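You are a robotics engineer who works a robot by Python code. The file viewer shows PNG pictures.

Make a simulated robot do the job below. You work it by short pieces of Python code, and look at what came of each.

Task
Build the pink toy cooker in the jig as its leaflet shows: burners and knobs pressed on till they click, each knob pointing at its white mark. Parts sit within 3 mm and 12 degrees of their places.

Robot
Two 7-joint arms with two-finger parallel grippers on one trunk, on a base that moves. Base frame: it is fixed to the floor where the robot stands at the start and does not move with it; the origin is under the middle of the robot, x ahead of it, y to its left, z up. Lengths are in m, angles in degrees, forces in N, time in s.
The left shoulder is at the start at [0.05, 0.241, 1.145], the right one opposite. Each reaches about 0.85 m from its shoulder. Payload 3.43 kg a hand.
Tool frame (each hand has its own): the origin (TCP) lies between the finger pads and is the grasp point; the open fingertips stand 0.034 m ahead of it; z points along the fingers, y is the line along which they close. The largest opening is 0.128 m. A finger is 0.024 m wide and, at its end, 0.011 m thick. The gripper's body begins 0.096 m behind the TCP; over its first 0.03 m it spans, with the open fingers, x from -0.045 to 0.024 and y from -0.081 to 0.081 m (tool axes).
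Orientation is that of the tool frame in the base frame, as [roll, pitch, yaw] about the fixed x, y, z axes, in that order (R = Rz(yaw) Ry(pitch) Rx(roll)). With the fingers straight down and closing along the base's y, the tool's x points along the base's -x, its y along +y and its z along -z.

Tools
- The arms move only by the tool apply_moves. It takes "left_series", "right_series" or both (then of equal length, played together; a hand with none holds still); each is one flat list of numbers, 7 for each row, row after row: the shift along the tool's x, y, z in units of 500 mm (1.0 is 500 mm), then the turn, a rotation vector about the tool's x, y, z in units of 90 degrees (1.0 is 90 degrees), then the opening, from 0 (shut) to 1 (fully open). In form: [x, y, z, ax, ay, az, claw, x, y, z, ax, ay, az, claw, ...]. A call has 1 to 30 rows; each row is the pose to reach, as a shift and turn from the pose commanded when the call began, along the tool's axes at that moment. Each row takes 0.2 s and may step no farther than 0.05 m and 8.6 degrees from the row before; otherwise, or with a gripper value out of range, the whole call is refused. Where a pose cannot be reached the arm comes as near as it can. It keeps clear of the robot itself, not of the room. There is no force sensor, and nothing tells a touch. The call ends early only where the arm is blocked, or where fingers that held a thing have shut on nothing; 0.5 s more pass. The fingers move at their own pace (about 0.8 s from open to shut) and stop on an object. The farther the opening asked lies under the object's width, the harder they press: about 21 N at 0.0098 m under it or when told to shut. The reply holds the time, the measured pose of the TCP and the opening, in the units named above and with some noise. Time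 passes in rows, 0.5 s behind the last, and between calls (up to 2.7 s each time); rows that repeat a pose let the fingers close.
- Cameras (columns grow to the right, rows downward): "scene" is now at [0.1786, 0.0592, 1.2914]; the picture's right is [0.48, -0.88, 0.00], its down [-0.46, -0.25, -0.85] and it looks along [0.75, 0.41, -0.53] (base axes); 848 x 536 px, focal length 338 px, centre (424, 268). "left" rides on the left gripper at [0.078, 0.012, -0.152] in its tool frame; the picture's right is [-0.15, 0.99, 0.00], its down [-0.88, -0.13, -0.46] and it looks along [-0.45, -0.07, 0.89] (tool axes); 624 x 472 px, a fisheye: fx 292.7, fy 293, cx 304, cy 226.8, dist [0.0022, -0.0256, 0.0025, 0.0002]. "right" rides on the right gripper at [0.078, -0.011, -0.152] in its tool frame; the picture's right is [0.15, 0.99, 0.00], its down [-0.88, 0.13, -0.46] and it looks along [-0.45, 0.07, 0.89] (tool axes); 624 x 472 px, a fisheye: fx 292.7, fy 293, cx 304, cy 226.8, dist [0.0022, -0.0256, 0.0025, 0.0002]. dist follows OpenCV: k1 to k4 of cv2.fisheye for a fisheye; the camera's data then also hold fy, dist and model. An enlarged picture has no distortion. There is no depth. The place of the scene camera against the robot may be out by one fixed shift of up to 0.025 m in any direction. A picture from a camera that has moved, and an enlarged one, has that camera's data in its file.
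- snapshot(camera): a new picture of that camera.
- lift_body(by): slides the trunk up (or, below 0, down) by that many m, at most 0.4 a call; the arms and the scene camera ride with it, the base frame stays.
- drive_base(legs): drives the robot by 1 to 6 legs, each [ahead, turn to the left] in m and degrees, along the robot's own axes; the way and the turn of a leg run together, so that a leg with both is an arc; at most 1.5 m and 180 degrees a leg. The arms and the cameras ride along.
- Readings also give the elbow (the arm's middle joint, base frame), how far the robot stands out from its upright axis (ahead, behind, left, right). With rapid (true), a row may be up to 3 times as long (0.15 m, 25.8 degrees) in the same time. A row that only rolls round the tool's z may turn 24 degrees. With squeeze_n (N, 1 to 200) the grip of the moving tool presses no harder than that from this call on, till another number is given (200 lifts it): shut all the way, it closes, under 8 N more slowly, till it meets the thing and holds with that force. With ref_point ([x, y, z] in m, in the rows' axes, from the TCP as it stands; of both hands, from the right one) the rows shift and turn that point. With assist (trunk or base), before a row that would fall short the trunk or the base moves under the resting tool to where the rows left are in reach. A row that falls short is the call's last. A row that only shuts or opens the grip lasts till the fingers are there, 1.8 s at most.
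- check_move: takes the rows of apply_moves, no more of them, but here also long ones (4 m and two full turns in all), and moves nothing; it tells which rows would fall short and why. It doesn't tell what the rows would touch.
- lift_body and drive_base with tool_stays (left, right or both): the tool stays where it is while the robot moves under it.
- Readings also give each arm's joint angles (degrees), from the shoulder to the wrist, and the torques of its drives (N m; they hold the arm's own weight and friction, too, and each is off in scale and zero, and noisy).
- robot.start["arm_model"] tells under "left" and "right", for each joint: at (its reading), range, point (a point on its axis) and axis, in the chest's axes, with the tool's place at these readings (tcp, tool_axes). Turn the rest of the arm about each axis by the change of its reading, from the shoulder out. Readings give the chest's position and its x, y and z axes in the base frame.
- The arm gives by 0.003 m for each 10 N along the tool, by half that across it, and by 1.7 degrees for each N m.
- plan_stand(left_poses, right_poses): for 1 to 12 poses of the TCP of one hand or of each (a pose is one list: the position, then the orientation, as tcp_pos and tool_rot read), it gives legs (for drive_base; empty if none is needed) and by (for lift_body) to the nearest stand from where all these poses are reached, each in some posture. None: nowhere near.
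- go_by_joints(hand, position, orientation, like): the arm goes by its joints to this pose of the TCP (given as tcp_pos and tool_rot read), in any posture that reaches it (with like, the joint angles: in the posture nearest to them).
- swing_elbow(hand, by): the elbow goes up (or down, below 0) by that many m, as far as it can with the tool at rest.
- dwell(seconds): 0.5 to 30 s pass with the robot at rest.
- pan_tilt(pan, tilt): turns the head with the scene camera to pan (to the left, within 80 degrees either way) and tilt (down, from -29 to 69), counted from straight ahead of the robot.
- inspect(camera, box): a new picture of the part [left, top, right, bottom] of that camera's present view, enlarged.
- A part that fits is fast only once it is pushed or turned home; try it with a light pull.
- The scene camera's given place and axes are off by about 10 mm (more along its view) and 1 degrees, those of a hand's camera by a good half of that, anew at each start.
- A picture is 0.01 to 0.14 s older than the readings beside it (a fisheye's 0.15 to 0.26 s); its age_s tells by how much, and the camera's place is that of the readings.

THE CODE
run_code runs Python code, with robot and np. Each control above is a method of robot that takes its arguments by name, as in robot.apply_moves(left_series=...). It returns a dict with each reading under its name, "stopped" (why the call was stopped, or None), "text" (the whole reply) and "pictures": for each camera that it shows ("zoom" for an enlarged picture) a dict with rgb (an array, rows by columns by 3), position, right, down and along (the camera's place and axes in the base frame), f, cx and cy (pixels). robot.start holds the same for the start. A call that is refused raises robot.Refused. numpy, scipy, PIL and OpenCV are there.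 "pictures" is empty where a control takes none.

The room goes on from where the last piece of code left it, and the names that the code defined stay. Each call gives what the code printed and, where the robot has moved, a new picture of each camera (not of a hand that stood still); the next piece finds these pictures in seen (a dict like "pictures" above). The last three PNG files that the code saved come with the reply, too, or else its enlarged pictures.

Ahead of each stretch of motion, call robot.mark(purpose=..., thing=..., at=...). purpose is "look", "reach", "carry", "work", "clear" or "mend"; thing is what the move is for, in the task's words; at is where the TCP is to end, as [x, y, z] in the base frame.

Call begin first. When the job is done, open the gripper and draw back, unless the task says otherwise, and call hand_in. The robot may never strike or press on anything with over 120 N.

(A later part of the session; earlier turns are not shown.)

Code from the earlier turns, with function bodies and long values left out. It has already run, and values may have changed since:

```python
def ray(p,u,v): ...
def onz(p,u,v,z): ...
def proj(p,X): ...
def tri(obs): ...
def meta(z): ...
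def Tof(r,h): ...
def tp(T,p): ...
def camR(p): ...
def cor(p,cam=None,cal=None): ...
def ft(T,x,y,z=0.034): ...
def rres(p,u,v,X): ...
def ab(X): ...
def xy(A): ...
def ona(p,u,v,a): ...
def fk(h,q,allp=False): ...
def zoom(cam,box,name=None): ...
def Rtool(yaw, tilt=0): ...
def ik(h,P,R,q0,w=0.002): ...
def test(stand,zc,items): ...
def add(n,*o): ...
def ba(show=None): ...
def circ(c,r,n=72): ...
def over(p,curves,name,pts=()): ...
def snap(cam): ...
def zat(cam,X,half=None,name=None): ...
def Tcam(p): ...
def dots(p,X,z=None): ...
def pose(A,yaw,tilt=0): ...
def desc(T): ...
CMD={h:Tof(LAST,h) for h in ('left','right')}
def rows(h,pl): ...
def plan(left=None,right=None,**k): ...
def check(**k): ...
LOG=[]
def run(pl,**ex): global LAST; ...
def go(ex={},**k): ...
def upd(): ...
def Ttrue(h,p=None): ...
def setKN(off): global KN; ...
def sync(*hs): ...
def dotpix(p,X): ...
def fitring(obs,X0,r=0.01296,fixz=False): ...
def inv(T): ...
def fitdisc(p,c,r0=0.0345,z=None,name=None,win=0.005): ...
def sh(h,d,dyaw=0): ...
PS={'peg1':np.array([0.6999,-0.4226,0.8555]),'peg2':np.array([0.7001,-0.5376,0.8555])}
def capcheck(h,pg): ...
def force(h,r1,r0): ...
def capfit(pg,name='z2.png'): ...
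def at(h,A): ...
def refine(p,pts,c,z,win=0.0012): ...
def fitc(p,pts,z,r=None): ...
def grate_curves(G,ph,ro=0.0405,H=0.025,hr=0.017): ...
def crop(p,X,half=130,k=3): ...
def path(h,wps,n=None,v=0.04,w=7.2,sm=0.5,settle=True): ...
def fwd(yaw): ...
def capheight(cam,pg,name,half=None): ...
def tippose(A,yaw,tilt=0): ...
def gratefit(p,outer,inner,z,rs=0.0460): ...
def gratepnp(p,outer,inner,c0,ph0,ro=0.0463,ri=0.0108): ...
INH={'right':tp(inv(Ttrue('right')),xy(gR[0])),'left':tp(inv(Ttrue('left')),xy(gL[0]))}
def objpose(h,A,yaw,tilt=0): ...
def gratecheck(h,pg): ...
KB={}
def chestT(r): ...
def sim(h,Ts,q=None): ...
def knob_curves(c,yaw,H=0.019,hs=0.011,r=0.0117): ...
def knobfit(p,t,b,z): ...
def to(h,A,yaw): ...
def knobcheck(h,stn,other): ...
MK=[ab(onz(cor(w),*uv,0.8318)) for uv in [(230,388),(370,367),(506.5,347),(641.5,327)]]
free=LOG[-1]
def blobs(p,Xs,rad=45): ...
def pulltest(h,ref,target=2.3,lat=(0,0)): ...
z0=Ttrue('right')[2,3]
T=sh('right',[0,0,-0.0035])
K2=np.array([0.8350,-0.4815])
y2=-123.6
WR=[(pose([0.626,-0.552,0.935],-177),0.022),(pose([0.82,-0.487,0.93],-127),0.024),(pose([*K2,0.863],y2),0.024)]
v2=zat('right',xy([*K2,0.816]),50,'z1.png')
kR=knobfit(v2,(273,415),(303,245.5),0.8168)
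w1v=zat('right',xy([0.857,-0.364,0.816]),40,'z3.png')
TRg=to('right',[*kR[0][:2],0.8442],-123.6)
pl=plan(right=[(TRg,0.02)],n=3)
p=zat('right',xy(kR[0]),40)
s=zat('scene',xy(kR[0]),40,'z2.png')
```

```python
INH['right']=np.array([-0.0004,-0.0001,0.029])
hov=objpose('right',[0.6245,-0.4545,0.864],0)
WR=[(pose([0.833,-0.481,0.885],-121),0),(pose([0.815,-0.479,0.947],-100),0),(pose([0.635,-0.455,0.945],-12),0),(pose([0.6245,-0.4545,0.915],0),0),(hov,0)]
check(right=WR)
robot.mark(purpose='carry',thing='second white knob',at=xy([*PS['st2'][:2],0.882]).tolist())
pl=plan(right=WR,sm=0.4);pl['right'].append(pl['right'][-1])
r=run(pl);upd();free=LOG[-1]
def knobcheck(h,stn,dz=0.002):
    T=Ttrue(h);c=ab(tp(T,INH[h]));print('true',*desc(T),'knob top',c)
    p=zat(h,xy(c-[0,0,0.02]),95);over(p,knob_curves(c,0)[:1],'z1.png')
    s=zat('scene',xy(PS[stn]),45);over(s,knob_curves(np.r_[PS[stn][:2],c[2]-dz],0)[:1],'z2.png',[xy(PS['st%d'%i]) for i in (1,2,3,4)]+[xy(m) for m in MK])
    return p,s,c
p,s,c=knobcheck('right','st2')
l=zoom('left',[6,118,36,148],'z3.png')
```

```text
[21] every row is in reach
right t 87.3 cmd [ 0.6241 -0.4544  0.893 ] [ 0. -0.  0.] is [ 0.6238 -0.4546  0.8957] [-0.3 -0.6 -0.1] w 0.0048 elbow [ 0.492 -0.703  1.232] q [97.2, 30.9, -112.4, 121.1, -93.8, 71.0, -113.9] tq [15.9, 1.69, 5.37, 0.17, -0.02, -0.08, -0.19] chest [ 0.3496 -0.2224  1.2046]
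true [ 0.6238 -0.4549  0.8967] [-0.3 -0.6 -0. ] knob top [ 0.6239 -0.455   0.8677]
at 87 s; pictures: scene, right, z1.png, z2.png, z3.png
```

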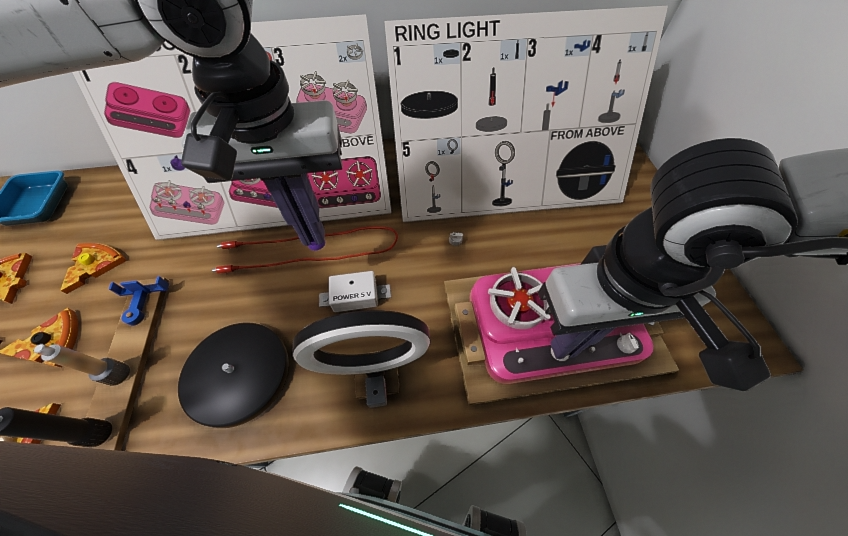

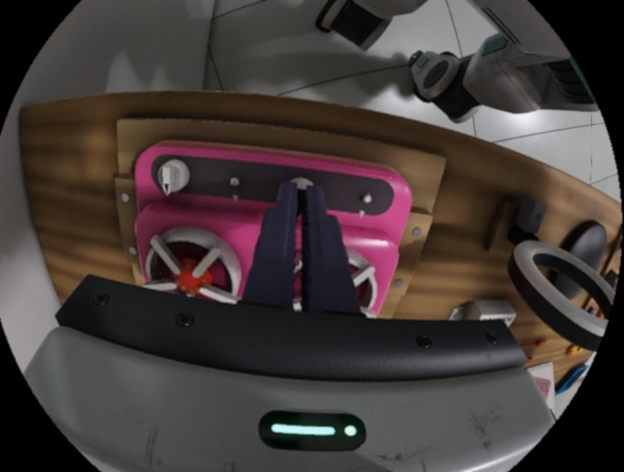

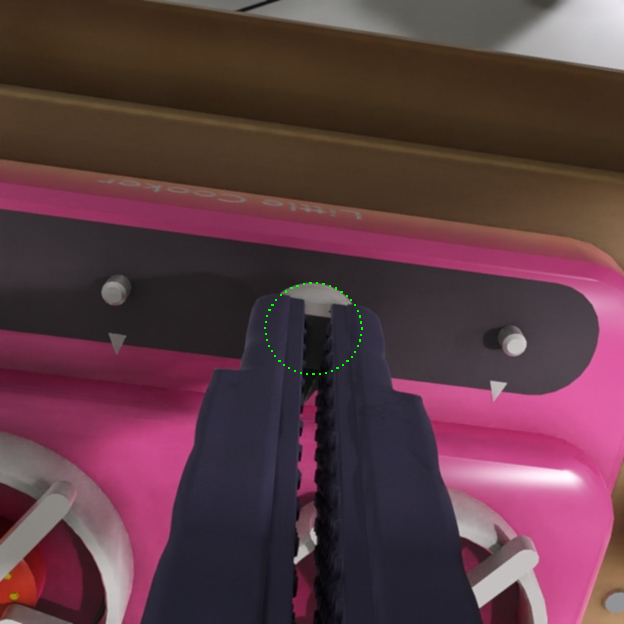

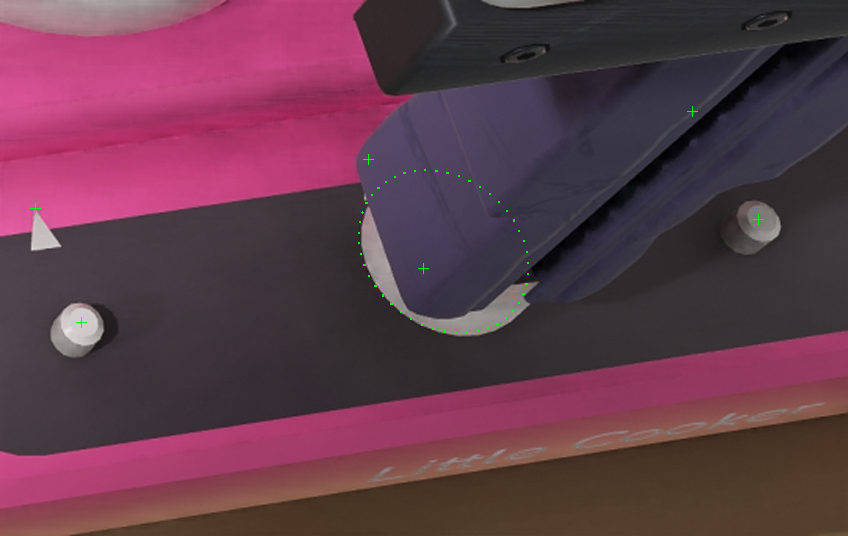

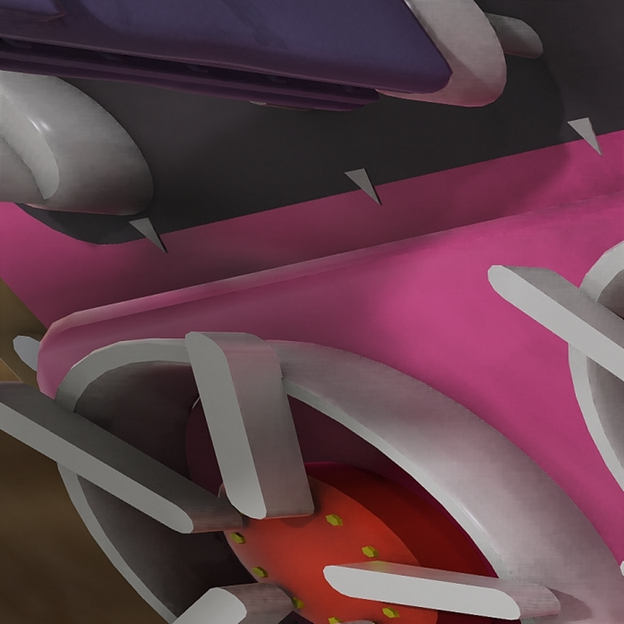

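```python
for z in (0.8395,0.8405,0.8415):
    A,B=ab(onz(cor(p),113,293.5,z)),ab(onz(cor(p),515,344,z));need=((A+B)/2-c)[:2];print(z,np.linalg.norm(A-B),need)
A,B=ab(onz(cor(p),113,293.5,0.8405)),ab(onz(cor(p),515,344,0.8405));need=((A+B)/2-c)[:2]
if np.linalg.norm(need)<0.0012:
    nd=(need+np.array([0.0002,0.0002]))/2
    robot.mark(purpose='work',thing='second white knob',at=xy([*PS['st2'][:2],0.882]).tolist())
    r=run({'right':[(sh('right',[*nd,-z]),0) for z in (0.004,0.0075,0.010,0.0115)]});upd()
    print(force('right',LOG[-1],free))
    p,s,c=knobcheck('right','st2');l=zoom('left',[6,118,36,148],'z3.png')
```

```text
0.8395 0.10235917263380967 [0.0004 0.001 ]
0.8405 0.1018647287427466 [0.     0.0009]
0.8415 0.10137028485168322 [-0.0003  0.0009]
right t 88.4 cmd [ 0.6242 -0.4538  0.8815] [ 0. -0.  0.] is [ 0.6228 -0.4528  0.8839] [-0.3 -0.6  0.1] w 0.0048 elbow [ 0.496 -0.703  1.224] q [95.8, 30.4, -113.2, 120.5, -95.6, 70.2, -113.4] tq [16.05, 0.99, 5.27, 0.32, -0.02, -0.07, -0.14] chest [ 0.3495 -0.2223  1.2046]
[-0.1  0.1 -0.1]
true [ 0.622  -0.4538  0.885 ] [-0.3 -0.6  0.1] knob top [ 0.6221 -0.4539  0.856 ]
at 88 s; pictures: scene, right, z1.png, z2.png, z3.png
```

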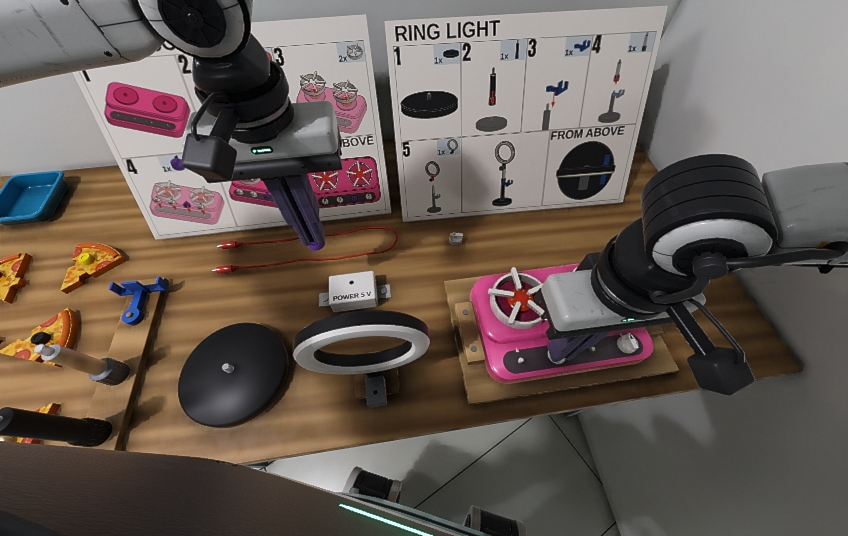

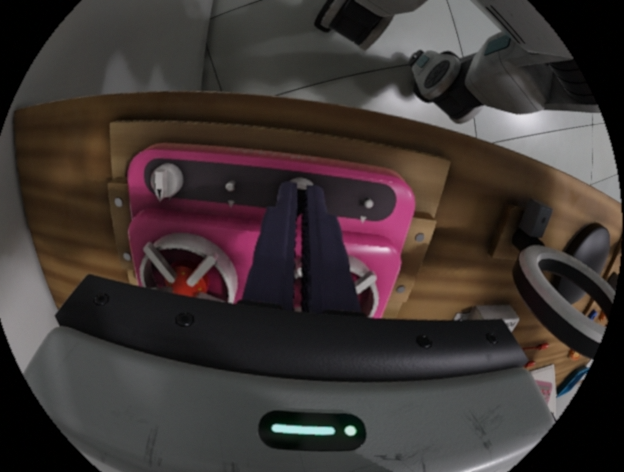

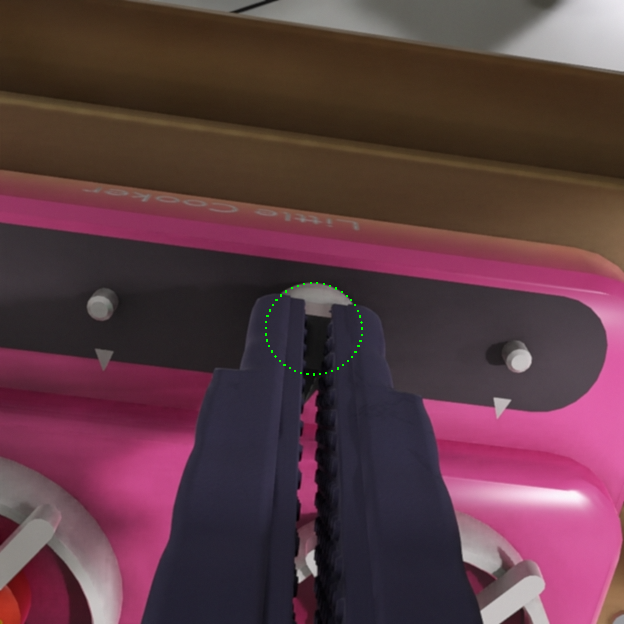

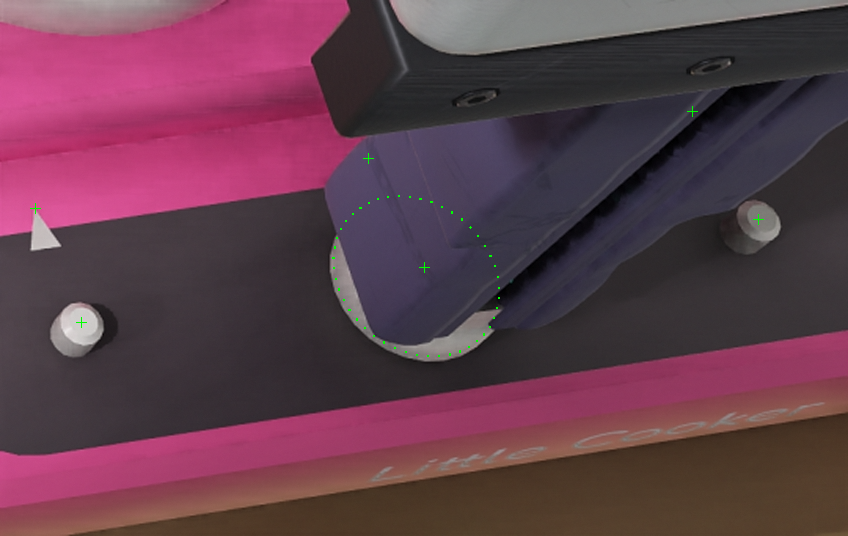

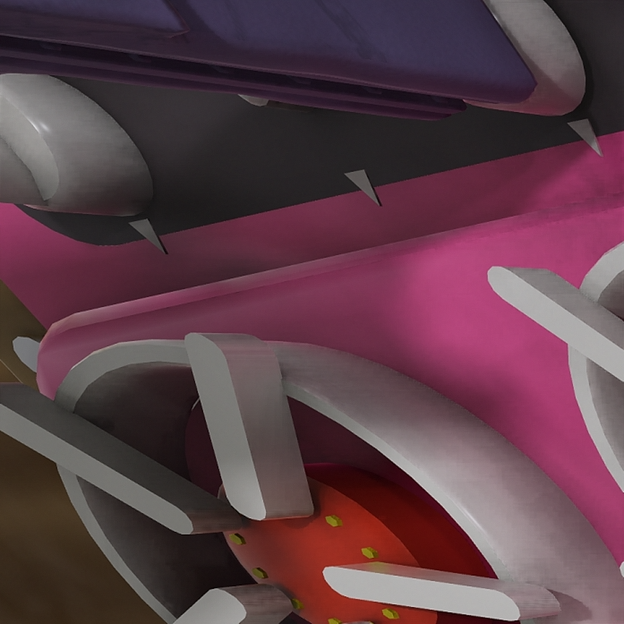

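```python
free=LOG[-1]
r=run({'right':[(sh('right',[0,0,-z]),0) for z in (0.004,0.008,0.0105)]});upd()
print(force('right',LOG[-1],free),desc(Ttrue('right')));l=zoom('left',[6,118,36,148],'z1.png')
pulltest('right',free,target=2.8)
l=zoom('left',[6,118,36,148],'z3.png');s=zat('scene',xy(PS['st2']),45);over(s,knob_curves(np.r_[PS['st2'][:2],0.851],0)[:1],'z2.png')
```

```text
right t 89.1 cmd [ 0.6242 -0.4538  0.871 ] [ 0. -0.  0.] is [ 0.6226 -0.4536  0.8823] [-0.2 -0.4  0. ] w 0.0048 elbow [ 0.497 -0.701  1.224] q [95.5, 30.3, -113.3, 120.4, -95.9, 70.1, -113.4] tq [8.66, 1.14, 1.14, -0.56, -0.88, -0.89, -0.12] chest [ 0.3478 -0.2202  1.2049]
[  4.1   2.2 -22.6] (array([ 0.6235, -0.4522,  0.8814]), array([-0.3, -0.5, -0. ]))
right t 89.9 cmd [ 0.6242 -0.4538  0.8788] [ 0. -0.  0.] is [ 0.6227 -0.4537  0.8823] [-0.2 -0.5  0.1] w 0.0048 elbow [ 0.496 -0.705  1.223] q [95.6, 30.4, -113.2, 120.4, -95.7, 70.2, -113.5] tq [15.61, 1.01, 5.07, -0.36, -0.49, -0.34, -0.11] chest [ 0.3495 -0.2217  1.2038]
[ 2.3  0.3 -3.2] dz 2.2
right t 90.6 cmd [ 0.6242 -0.4538  0.8811] [ 0. -0.  0.] is [ 0.6227 -0.4537  0.8823] [-0.2 -0.5  0.1] w 0.0048 elbow [ 0.495 -0.703  1.223] q [95.6, 30.4, -113.2, 120.5, -95.7, 70.2, -113.4] tq [18.7, 1.4, 6.55, 0.02, -0.3, 0.15, -0.11] chest [ 0.3499 -0.2219  1.2039]
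pull [ 0.8 -1.4  5.8] dz 2.16
at 91 s; pictures: scene, z1.png, z3.png, z2.png
```

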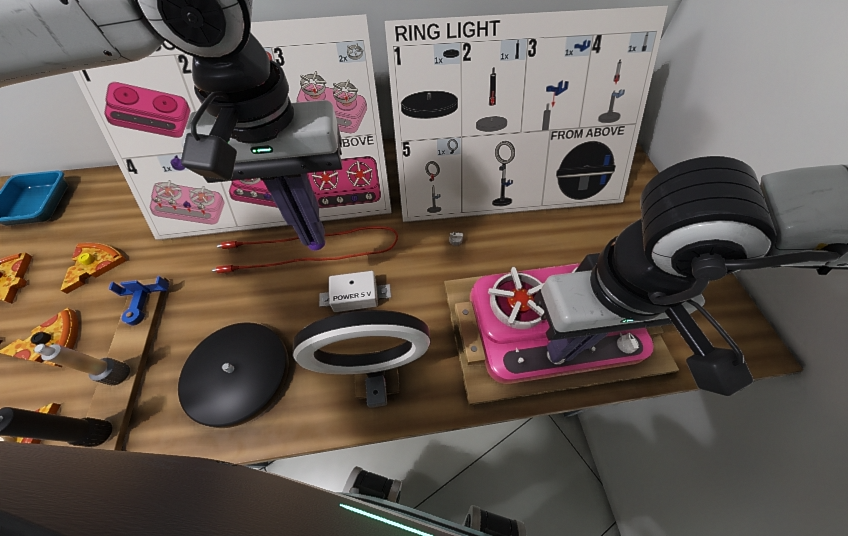

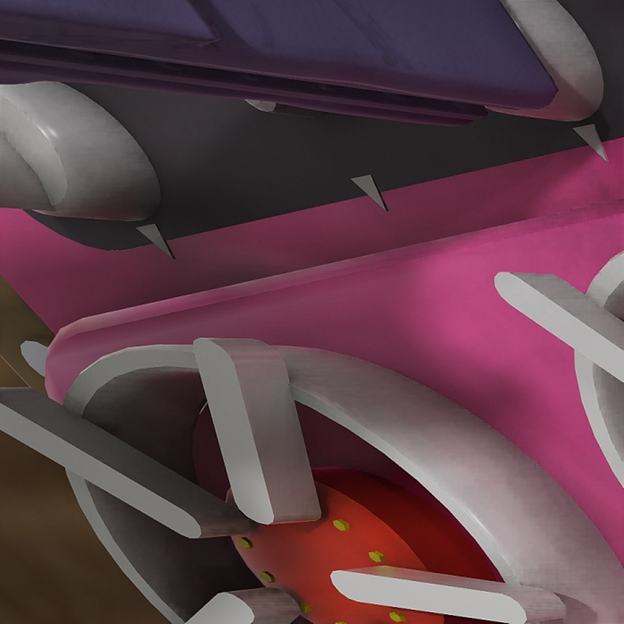

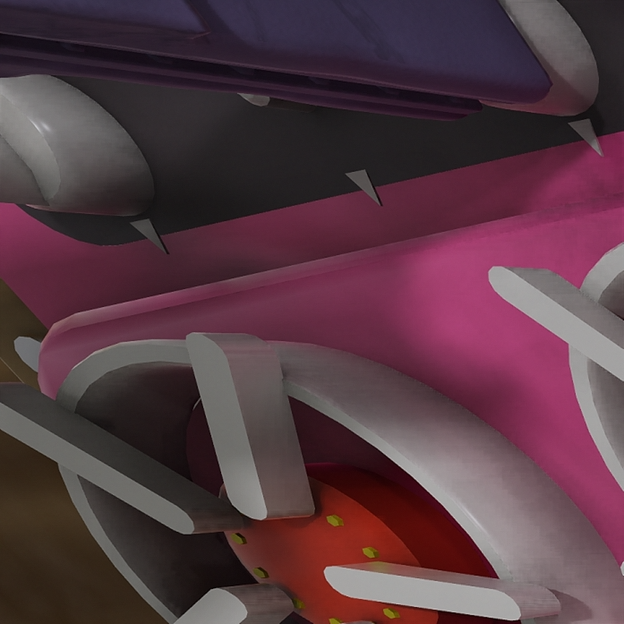

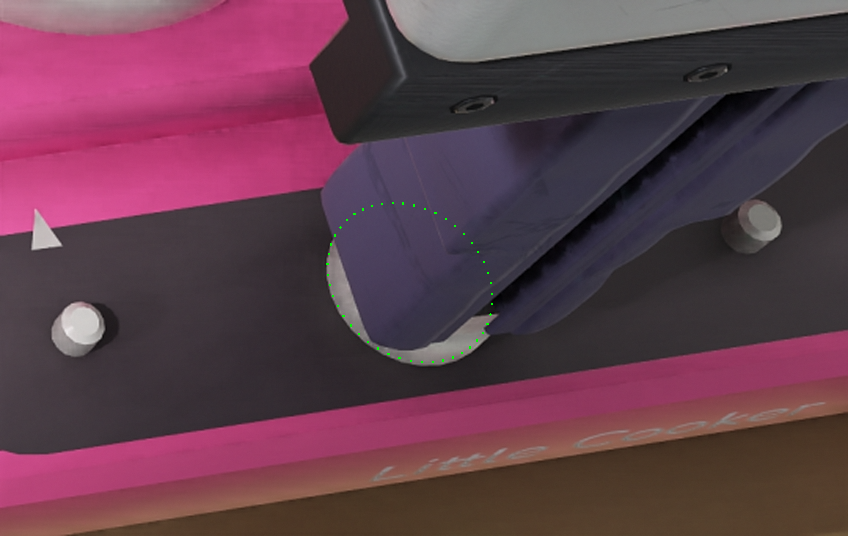

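```python
robot.mark(purpose='clear',thing='second white knob',at=xy([0.78,-0.675,0.96]).tolist())
T=sh('right',[0,0,-0.0035]);r=run({'right':[(T,0),(T,0.022)]})
l=zoom('left',[6,118,36,148],'z3.png')
hov=objpose('left',[0.6235,-0.5035,0.866],0)
WR=[(pose([0.627,-0.458,0.94],-1),0.022),(pose([0.78,-0.675,0.96],-24),0.06)]
WL=[(pose([0.765,-0.36,0.96],0),0),(pose([0.632,-0.495,0.945],0),0),(pose([0.6235,-0.5035,0.915],0),0),(hov,0)]
pr=plan(right=WR,sm=0.35)['right'];pL=plan(left=WL,sm=0.4)['left']
pL=[(CMD['left'],0)]*2+pL+[pL[-1]];pr=pr+[pr[-1]]*(len(pL)-len(pr))
pl={'left':pL,'right':pr}
print(min(np.linalg.norm(a[0][:3,3]-b[0][:3,3]) for a,b in zip(pL,pr)))
cm=robot.check_move(**{h+'_series':rows(h,p_) for h,p_ in pl.items()});print(cm['text'])
if 'every row is in reach' in cm['text']:
    robot.mark(purpose='carry',thing='purple knob',at=xy([*PS['st3'][:2],0.882]).tolist())
    r=run(pl);upd();freeL=LOG[-1]
    p,s,c=knobcheck('left','st3',0.003)
```

```text
right t 91.7 cmd [ 0.6242 -0.4538  0.8776] [ 0. -0.  0.] is [ 0.6248 -0.4543  0.8823] [-0.4 -0.1 -0.1] w 0.0212 elbow [ 0.494 -0.705  1.224] q [95.5, 30.6, -113.3, 120.7, -96.5, 70.1, -113.1] tq [14.98, 1.17, 5.14, 0.4, 0.05, -0.5, -0.14] chest [ 0.3498 -0.222   1.204 ]
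0.23473998221289208
every row is in reach
left t 95.3 cmd [ 0.6235 -0.5031  0.8938] [ 0. -0.  0.] is [ 0.6211 -0.503   0.8913] [ 0.   0.2 -0.1] w 0.0048 elbow [ 0.722 -0.224  1.13 ] q [76.7, -13.0, -90.7, 76.7, 76.6, -89.2, 113.5] tq [11.31, -1.94, 6.6, 1.93, 0.02, 0.06, -0.01] chest [ 0.3503 -0.2224  1.2048]
right t 95.3 cmd [ 0.78  -0.675  0.96 ] [-24.  -0.   0.] is [ 0.7779 -0.6762  0.9613] [-24.1  -0.1  -0.2] w 0.0597 elbow [ 0.482 -0.709  1.239] q [98.2, 32.8, -106.3, 68.8, -79.1, 81.8, -145.5] tq [21.89, 1.35, 5.62, -0.92, 0.06, -0.02, -0.15] chest [ 0.3503 -0.2224  1.2048]
true [ 0.6205 -0.5036  0.8928] [ 0.1  0.1 -0.1] knob top [ 0.6205 -0.5041  0.865 ]
at 95 s; pictures: scene, right, left, z3.png, z1.png, z2.png
```

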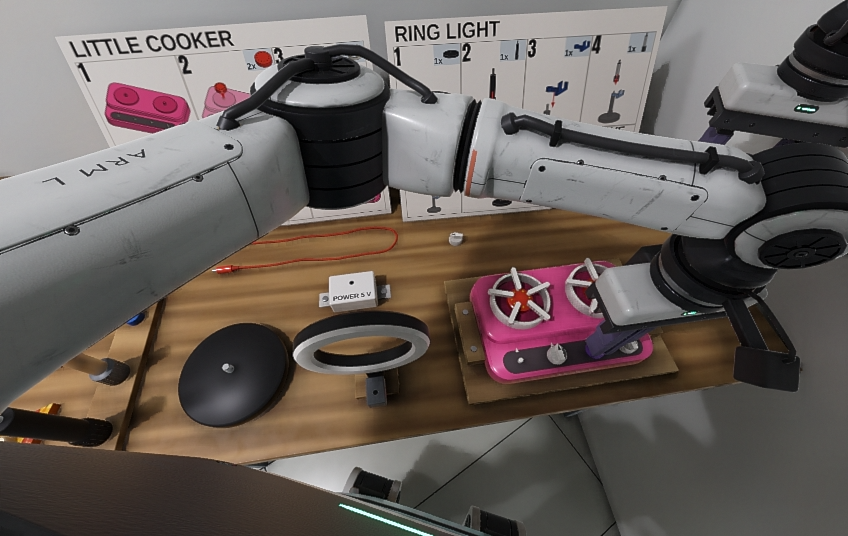

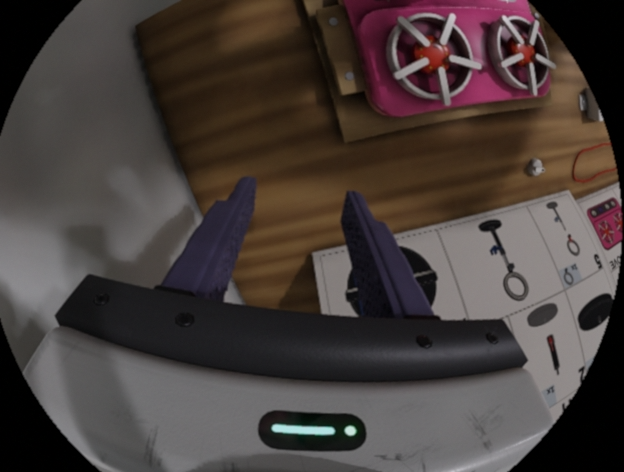

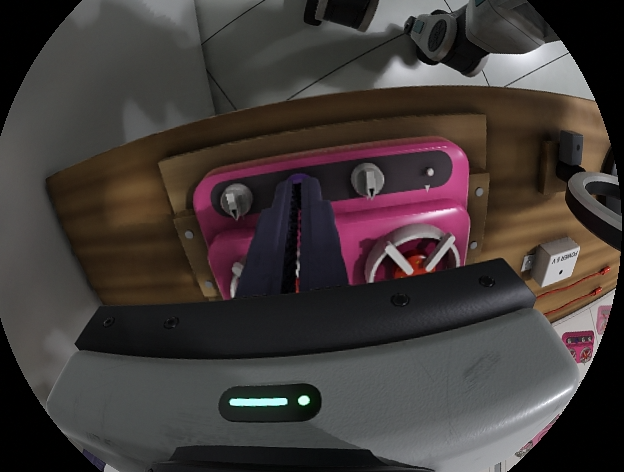

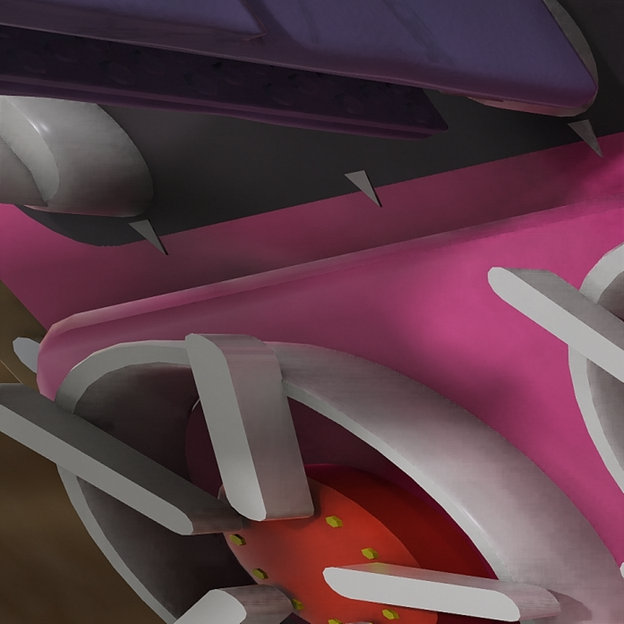

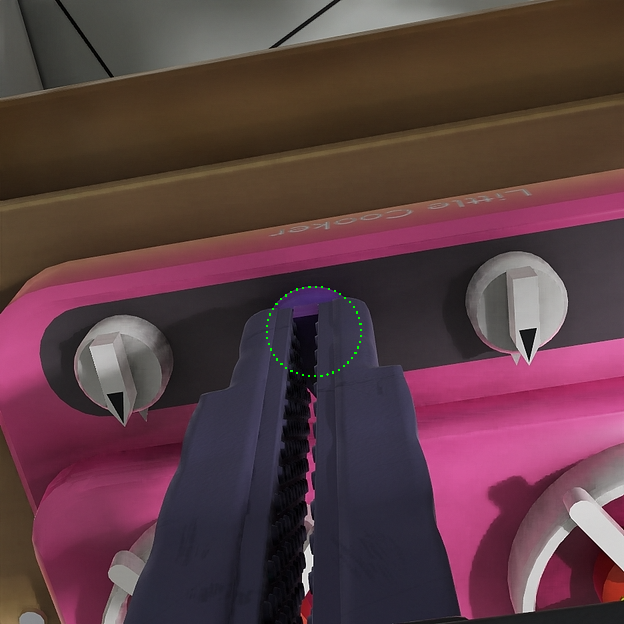

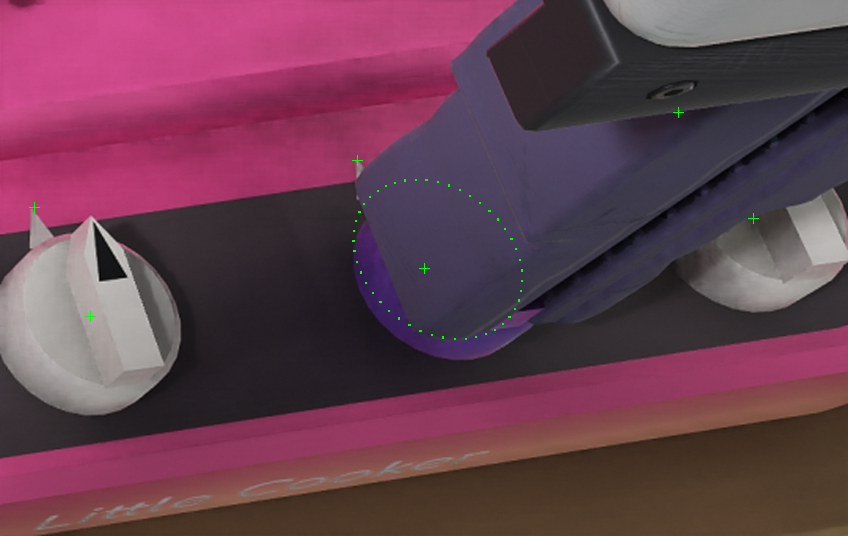

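```python
for z in (0.852,0.854,0.856):
    A=knobfit(p,(125,427),(101,347),z);B=knobfit(p,(529,365),(526,279),z)
    x,e=fitc(s,[(355,250),(358,285),(375,315),(405,343),(440,357),(470,359),(500,350)],c[2]-0.019-(z-0.851),0.0117)
    print(z,np.linalg.norm(A[0]-B[0]),A[1],B[1],'hand need',((A[0]+B[0])/2-c)[:2],'scene need',PS['st3'][:2]-x[:2],e)
p2=zat('left',xy(c-[0,0,0.015]),32);over(p2,knob_curves(c,0),'z1.png')
```

```text
0.852 0.10238757992463086 0.3665532242857783 -0.8908502774893098 hand need [0.004  0.0001] scene need [ 0.0033 -0.0021] [-0.   0.1 -0.   0.  -0.1 -0.1  0.1]
0.854 0.10134136929291163 0.36655322428628545 -0.8908502774896253 hand need [0.0032 0.0002] scene need [ 0.0029 -0.001 ] [ 0.   0.1 -0.   0.  -0.1 -0.1  0.2]
0.856 0.10029515866119239 0.36655322428621057 -0.8908502774893557 hand need [0.0024 0.0003] scene need [0.0024 0.    ] [ 0.   0.1 -0.   0.  -0.1 -0.1  0.2]
at 95 s; pictures: z1.png
```

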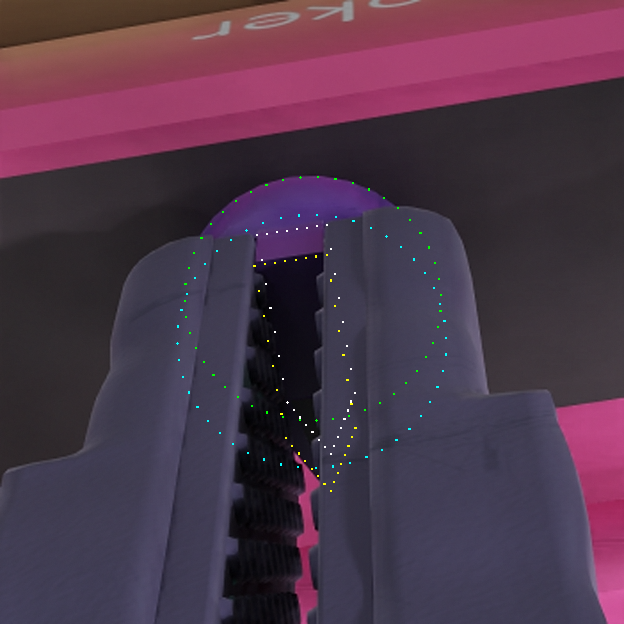

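```python
robot.mark(purpose='work',thing='purple knob',at=xy([*PS['st3'][:2],0.884]).tolist())
r=run({'left':[(sh('left',[0.0024,0.0002,-z]),0) for z in (0.0,0.0008,0.003,0.0055)]});upd()
print(force('left',LOG[-1],freeL))
p,s,c=knobcheck('left','st3',0.005)
```

```text
left t 96.5 cmd [ 0.6259 -0.5029  0.8883] [ 0. -0.  0.] is [ 0.6233 -0.503   0.8915] [ 0.   0.1 -0.2] w 0.0048 elbow [ 0.721 -0.217  1.133] q [76.5, -12.7, -90.6, 76.2, 76.5, -89.1, 112.8] tq [9.33, -2.3, 3.99, 1.08, -0.1, 0.23, 0.05] chest [ 0.3496 -0.2223  1.205 ]
[ 0.1 -1.  -8.7]
true [ 0.6252 -0.5034  0.8912] [ 0.1  0.2 -0.2] knob top [ 0.6253 -0.5039  0.8634]
at 97 s; pictures: scene, left, z1.png, z2.png
```

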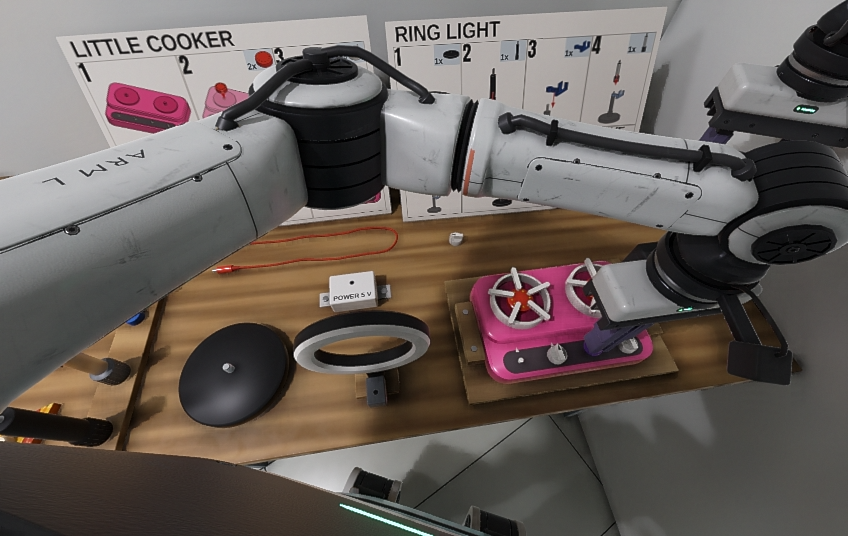

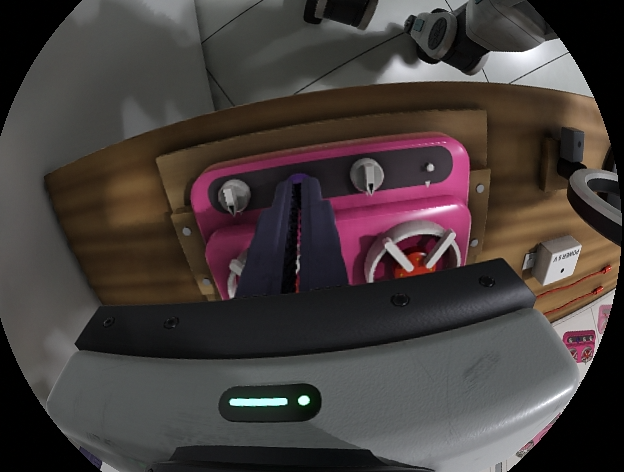

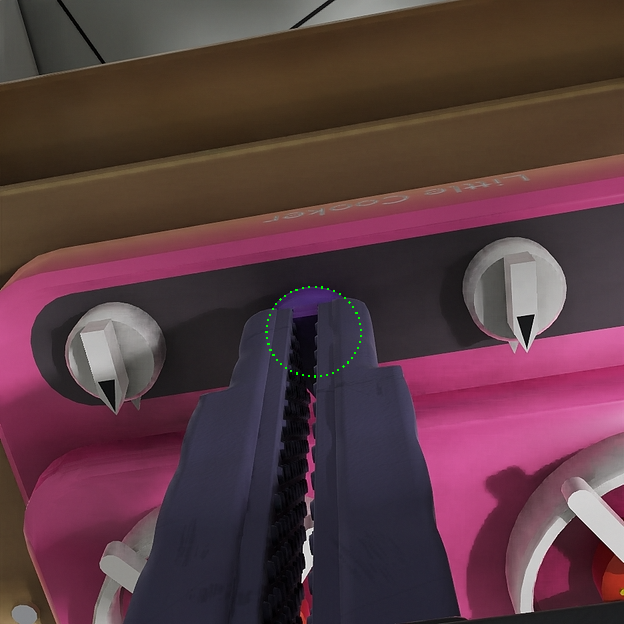

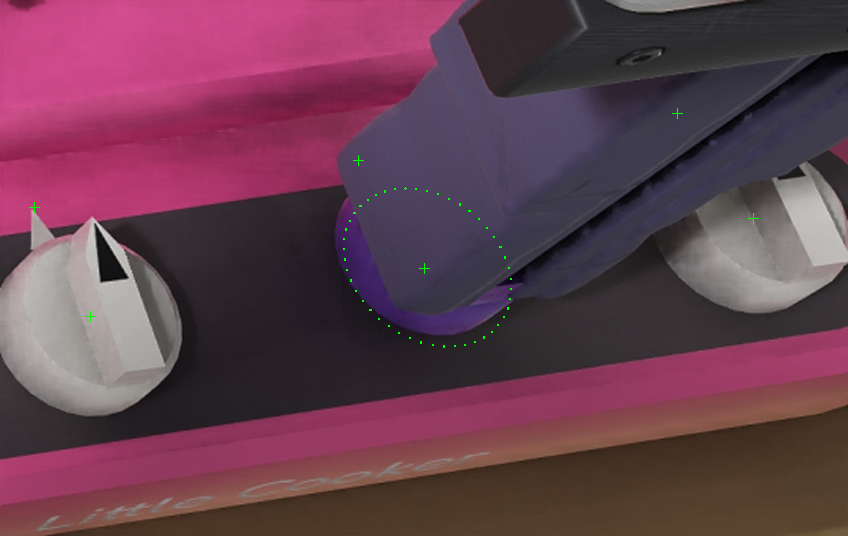

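```python
z=c[2]-0.0066
A=knobfit(p,(116,416),(92.5,335),z);B=knobfit(p,(527,352),(524.5,265),z)
x,e=fitc(s,[(338,215),(336,245),(347,280),(372,309),(405,329),(440,335),(475,329)],0.8385,0.0117)
n1_=((A[0]+B[0])/2-c)[:2];n2_=PS['st3'][:2]-x[:2];print(np.linalg.norm(A[0]-B[0]),n1_,n2_,e)
dd=np.r_[(n1_+n2_)/2,0]
if np.linalg.norm(n1_-n2_)<0.001:
    robot.mark(purpose='mend',thing='purple knob',at=xy([*PS['st3'][:2],0.884]).tolist())
    r=run({'left':[(sh('left',dd*f+[0,0,z]),0) for f,z in ((0.1,0.004),(0.9,0.0052),(0.9,0.0045),(0.9,0.0025),(0.9,0.0005))]});upd()
    print(force('left',LOG[-1],freeL))
    p,s,c=knobcheck('left','st3',0.005)
```

```text
0.100047736731368 [-0.0018 -0.0002] [-0.0019 -0.0001] [ 0.2 -0.   0.1 -0.  -0.  -0.1  0.3]
left t 97.8 cmd [ 0.6242 -0.503   0.8888] [ 0. -0.  0.] is [ 0.6226 -0.5021  0.8877] [ 0.   0.2 -0.1] w 0.0048 elbow [ 0.725 -0.219  1.133] q [76.2, -12.8, -90.9, 76.4, 76.2, -89.0, 113.2] tq [11.2, -2.67, 6.5, 1.5, 0.0, 0.06, 0.01] chest [ 0.3499 -0.2223  1.2047]
[ 0.1 -0.2 -0.5]
true [ 0.6237 -0.5022  0.8875] [ 0.1  0.2 -0.1] knob top [ 0.6238 -0.5027  0.8597]
at 98 s; pictures: scene, left, z1.png, z2.png
```

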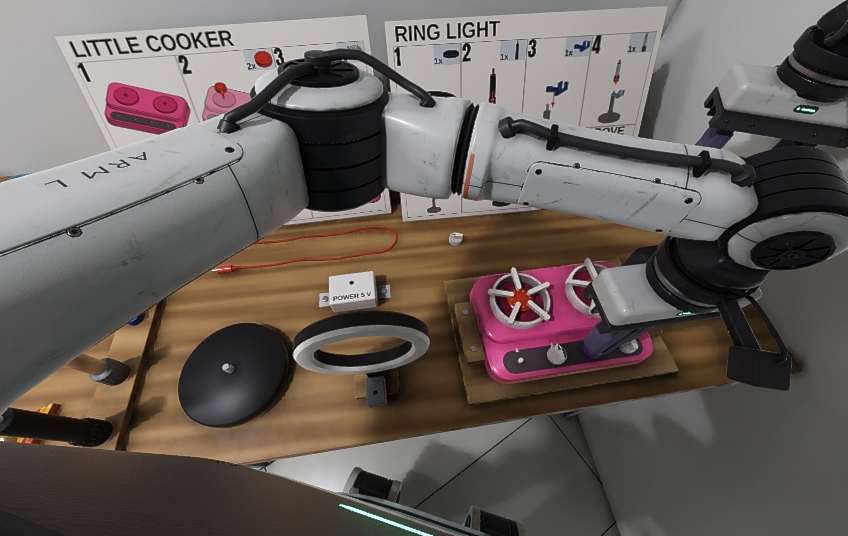

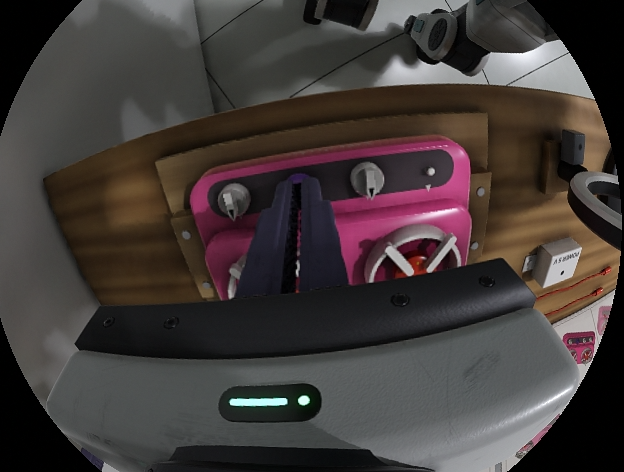

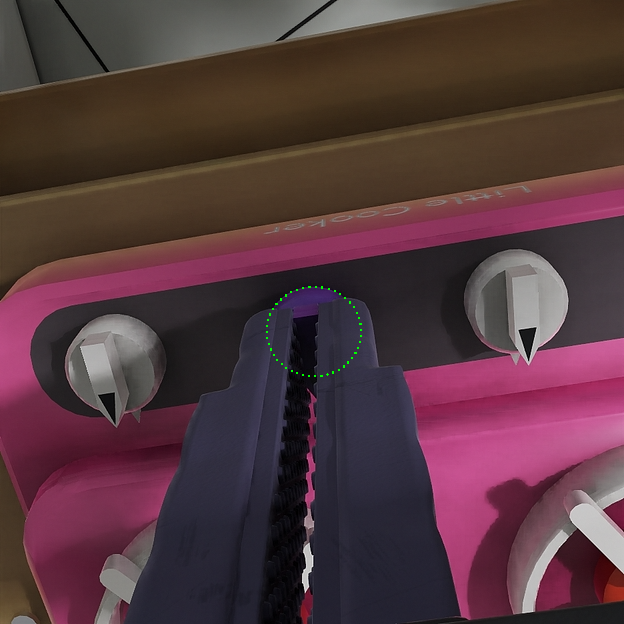

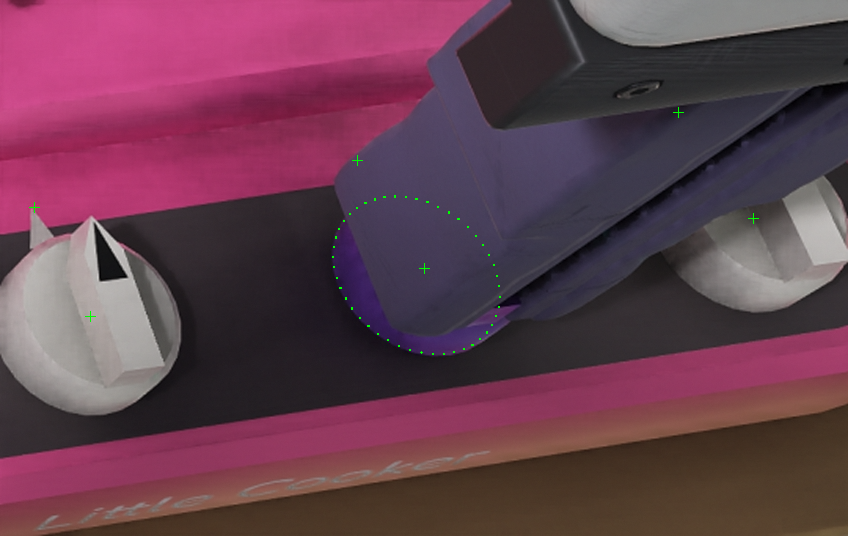

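```python
freeL=LOG[-1]
robot.mark(purpose='work',thing='purple knob',at=xy([*PS['st3'][:2],0.884]).tolist())
r=run({'left':[(sh('left',[0,0,-z]),0) for z in (0.004,0.0085,0.0115)]});upd()
print(force('left',LOG[-1],freeL),desc(Ttrue('left')));s=zat('scene',xy(PS['st3']),45);over(s,knob_curves(np.r_[PS['st3'][:2],0.851],0)[:1],'z1.png')
pulltest('left',freeL,target=2.5)
s=zat('scene',xy(PS['st3']),45);over(s,knob_curves(np.r_[PS['st3'][:2],0.851],0)[:1],'z2.png')
```

```text
left t 98.6 cmd [ 0.6242 -0.503   0.8773] [ 0. -0.  0.] is [ 0.6214 -0.5024  0.8842] [ 0.   0.3 -0.2] w 0.0048 elbow [ 0.72  -0.22   1.134] q [75.7, -13.0, -91.1, 75.9, 75.6, -88.7, 112.9] tq [6.11, -2.03, 1.54, 0.31, -0.07, 0.76, -0.03] chest [ 0.3488 -0.2205  1.2042]
[ -0.7  -2.9 -18.4] (array([ 0.6215, -0.5028,  0.8845]), array([ 0. ,  0.3, -0.3]))
left t 99.3 cmd [ 0.6242 -0.503   0.8833] [ 0. -0.  0.] is [ 0.6214 -0.5024  0.8842] [ 0.   0.2 -0.1] w 0.0048 elbow [ 0.72  -0.22   1.131] q [75.7, -12.9, -91.0, 76.1, 75.7, -88.8, 113.0] tq [9.45, -2.44, 4.42, 1.37, -0.13, 0.41, 0.04] chest [ 0.3481 -0.2211  1.205 ]
[-0.3 -1.5 -7.4] dz -0.65
left t 99.8 cmd [ 0.6242 -0.503   0.8872] [ 0. -0.  0.] is [ 0.6215 -0.5024  0.8842] [ 0.   0.1 -0.2] w 0.0048 elbow [ 0.721 -0.218  1.129] q [75.7, -12.8, -91.0, 76.3, 75.7, -88.8, 113.1] tq [12.06, -2.78, 7.56, 1.73, -0.02, -0.22, -0.01] chest [ 0.3498 -0.2232  1.2052]
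pull [0.4 1.  4.1] dz -0.65
at 100 s; pictures: scene, left, z1.png, z2.png
```

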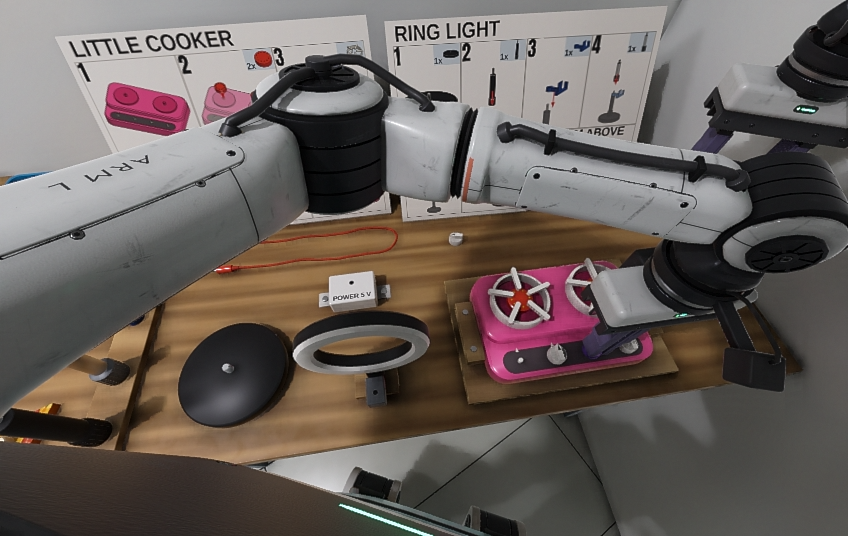

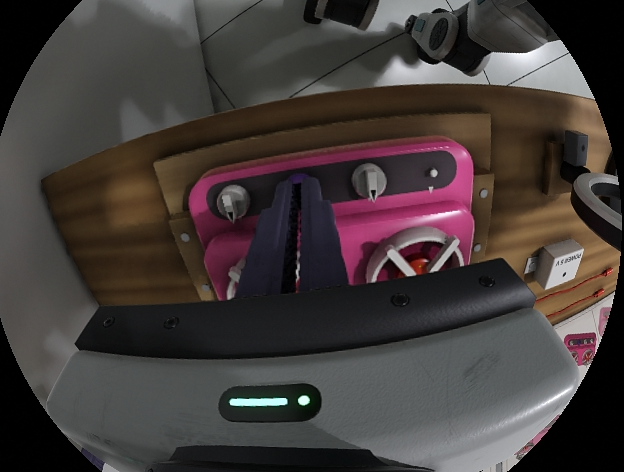

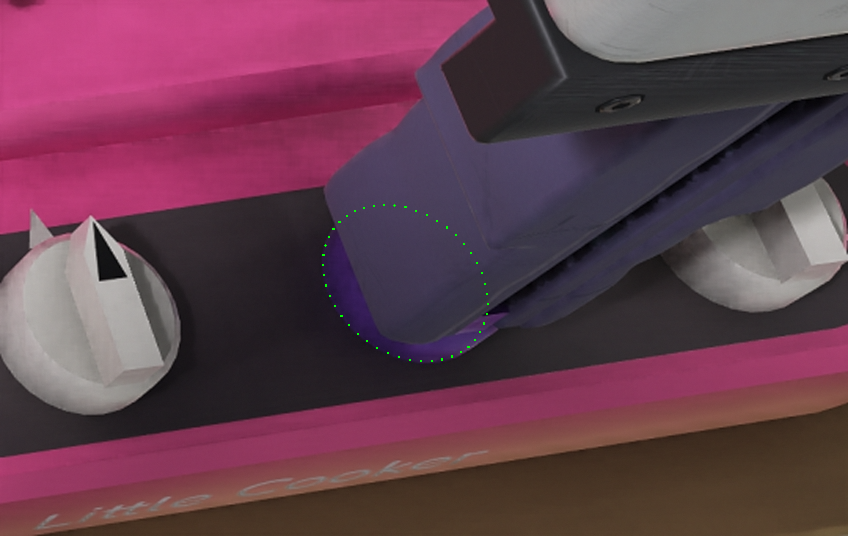

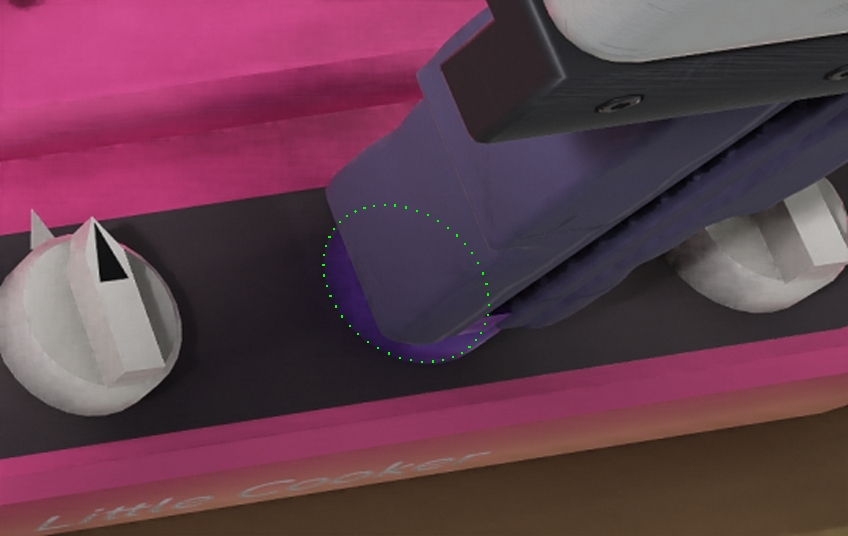

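```python
robot.mark(purpose='clear',thing='purple knob',at=xy([0.627,-0.50,0.94]).tolist())
T=sh('left',[0,0,-0.003]);r=run({'left':[(T,0),(T,0.021)]})
k1_=knobfit(w1v,(290,189),(349.5,439.5),0.8168);print(k1_,KB['w1'])
K1=np.array([0.8585,-0.3630]);y1=76.5
WL=[(pose([0.628,-0.501,0.94],2),0.021),(pose([0.845,-0.371,0.935],70),0.024),(pose([*K1,0.866],y1),0.024)]
sim('left',[w_[0] for w_ in WL]+[pose([*K1,0.845],y1)])
cm=check(left=WL,sm=0.35)
if 'every row is in reach' in cm['text']:
    robot.mark(purpose='reach',thing='third white knob',at=xy([*K1,0.846]).tolist())
    r=go(left=WL,sm=0.35);upd()
    v1=zat('left',xy([*K1,0.818]),50,'z1.png');s=zat('scene',xy(PS['st3']),60);over(s,knob_curves(np.r_[PS['st3'][:2],0.851],0),'z2.png')
```

```text
left t 100.6 cmd [ 0.6242 -0.503   0.8842] [ 0. -0.  0.] is [ 0.6223 -0.5019  0.8825] [ 0.   0.2 -0.1] w 0.0208 elbow [ 0.721 -0.22   1.128] q [75.5, -12.9, -91.1, 76.0, 75.6, -88.7, 113.0] tq [11.89, -2.32, 6.72, 1.81, 0.09, -0.07, 0.04] chest [ 0.3496 -0.2229  1.2054]
(array([ 0.855 , -0.3641,  0.8168]), np.float64(76.345519628199), np.float64(0.021582427129599856)) [ 0.856  -0.3642 77.5893  0.0224]
[ 0.628 -0.501  0.94 ] [ 2. -0.  0.] [ 81. -12. -86.  78.  80. -94. 115.] 0.0 elbow [ 0.729 -0.218  1.158]
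[ 0.845 -0.371  0.935] [70. -0.  0.] [  71.   15.  -67.   79.   68. -103.  151.] 0.0 elbow [ 0.783 -0.083  1.112]
[ 0.8585 -0.363   0.866 ] [76.5 -0.   0. ] [ 65.  15. -70.  74.  63. -95. 153.] 0.0 elbow [ 0.773 -0.075  1.083]
[ 0.8585 -0.363   0.845 ] [76.5 -0.   0. ] [ 63.  15. -70.  73.  62. -93. 153.] 0.0 elbow [ 0.769 -0.076  1.075]
[15] every row is in reach
left t 104.1 cmd [ 0.8585 -0.363   0.866 ] [76.5 -0.   0. ] is [ 0.8566 -0.3625  0.8662] [76.2 -0.  -0.4] w 0.0235 elbow [ 0.785 -0.071  1.122] q [72.9, 17.4, -82.6, 75.0, 73.4, -87.7, 157.0] tq [14.24, -0.19, 6.41, 2.17, -0.08, 0.12, 0.04] chest [ 0.3497 -0.2229  1.2051]
at 104 s; pictures: scene, left, z1.png, z2.png
```

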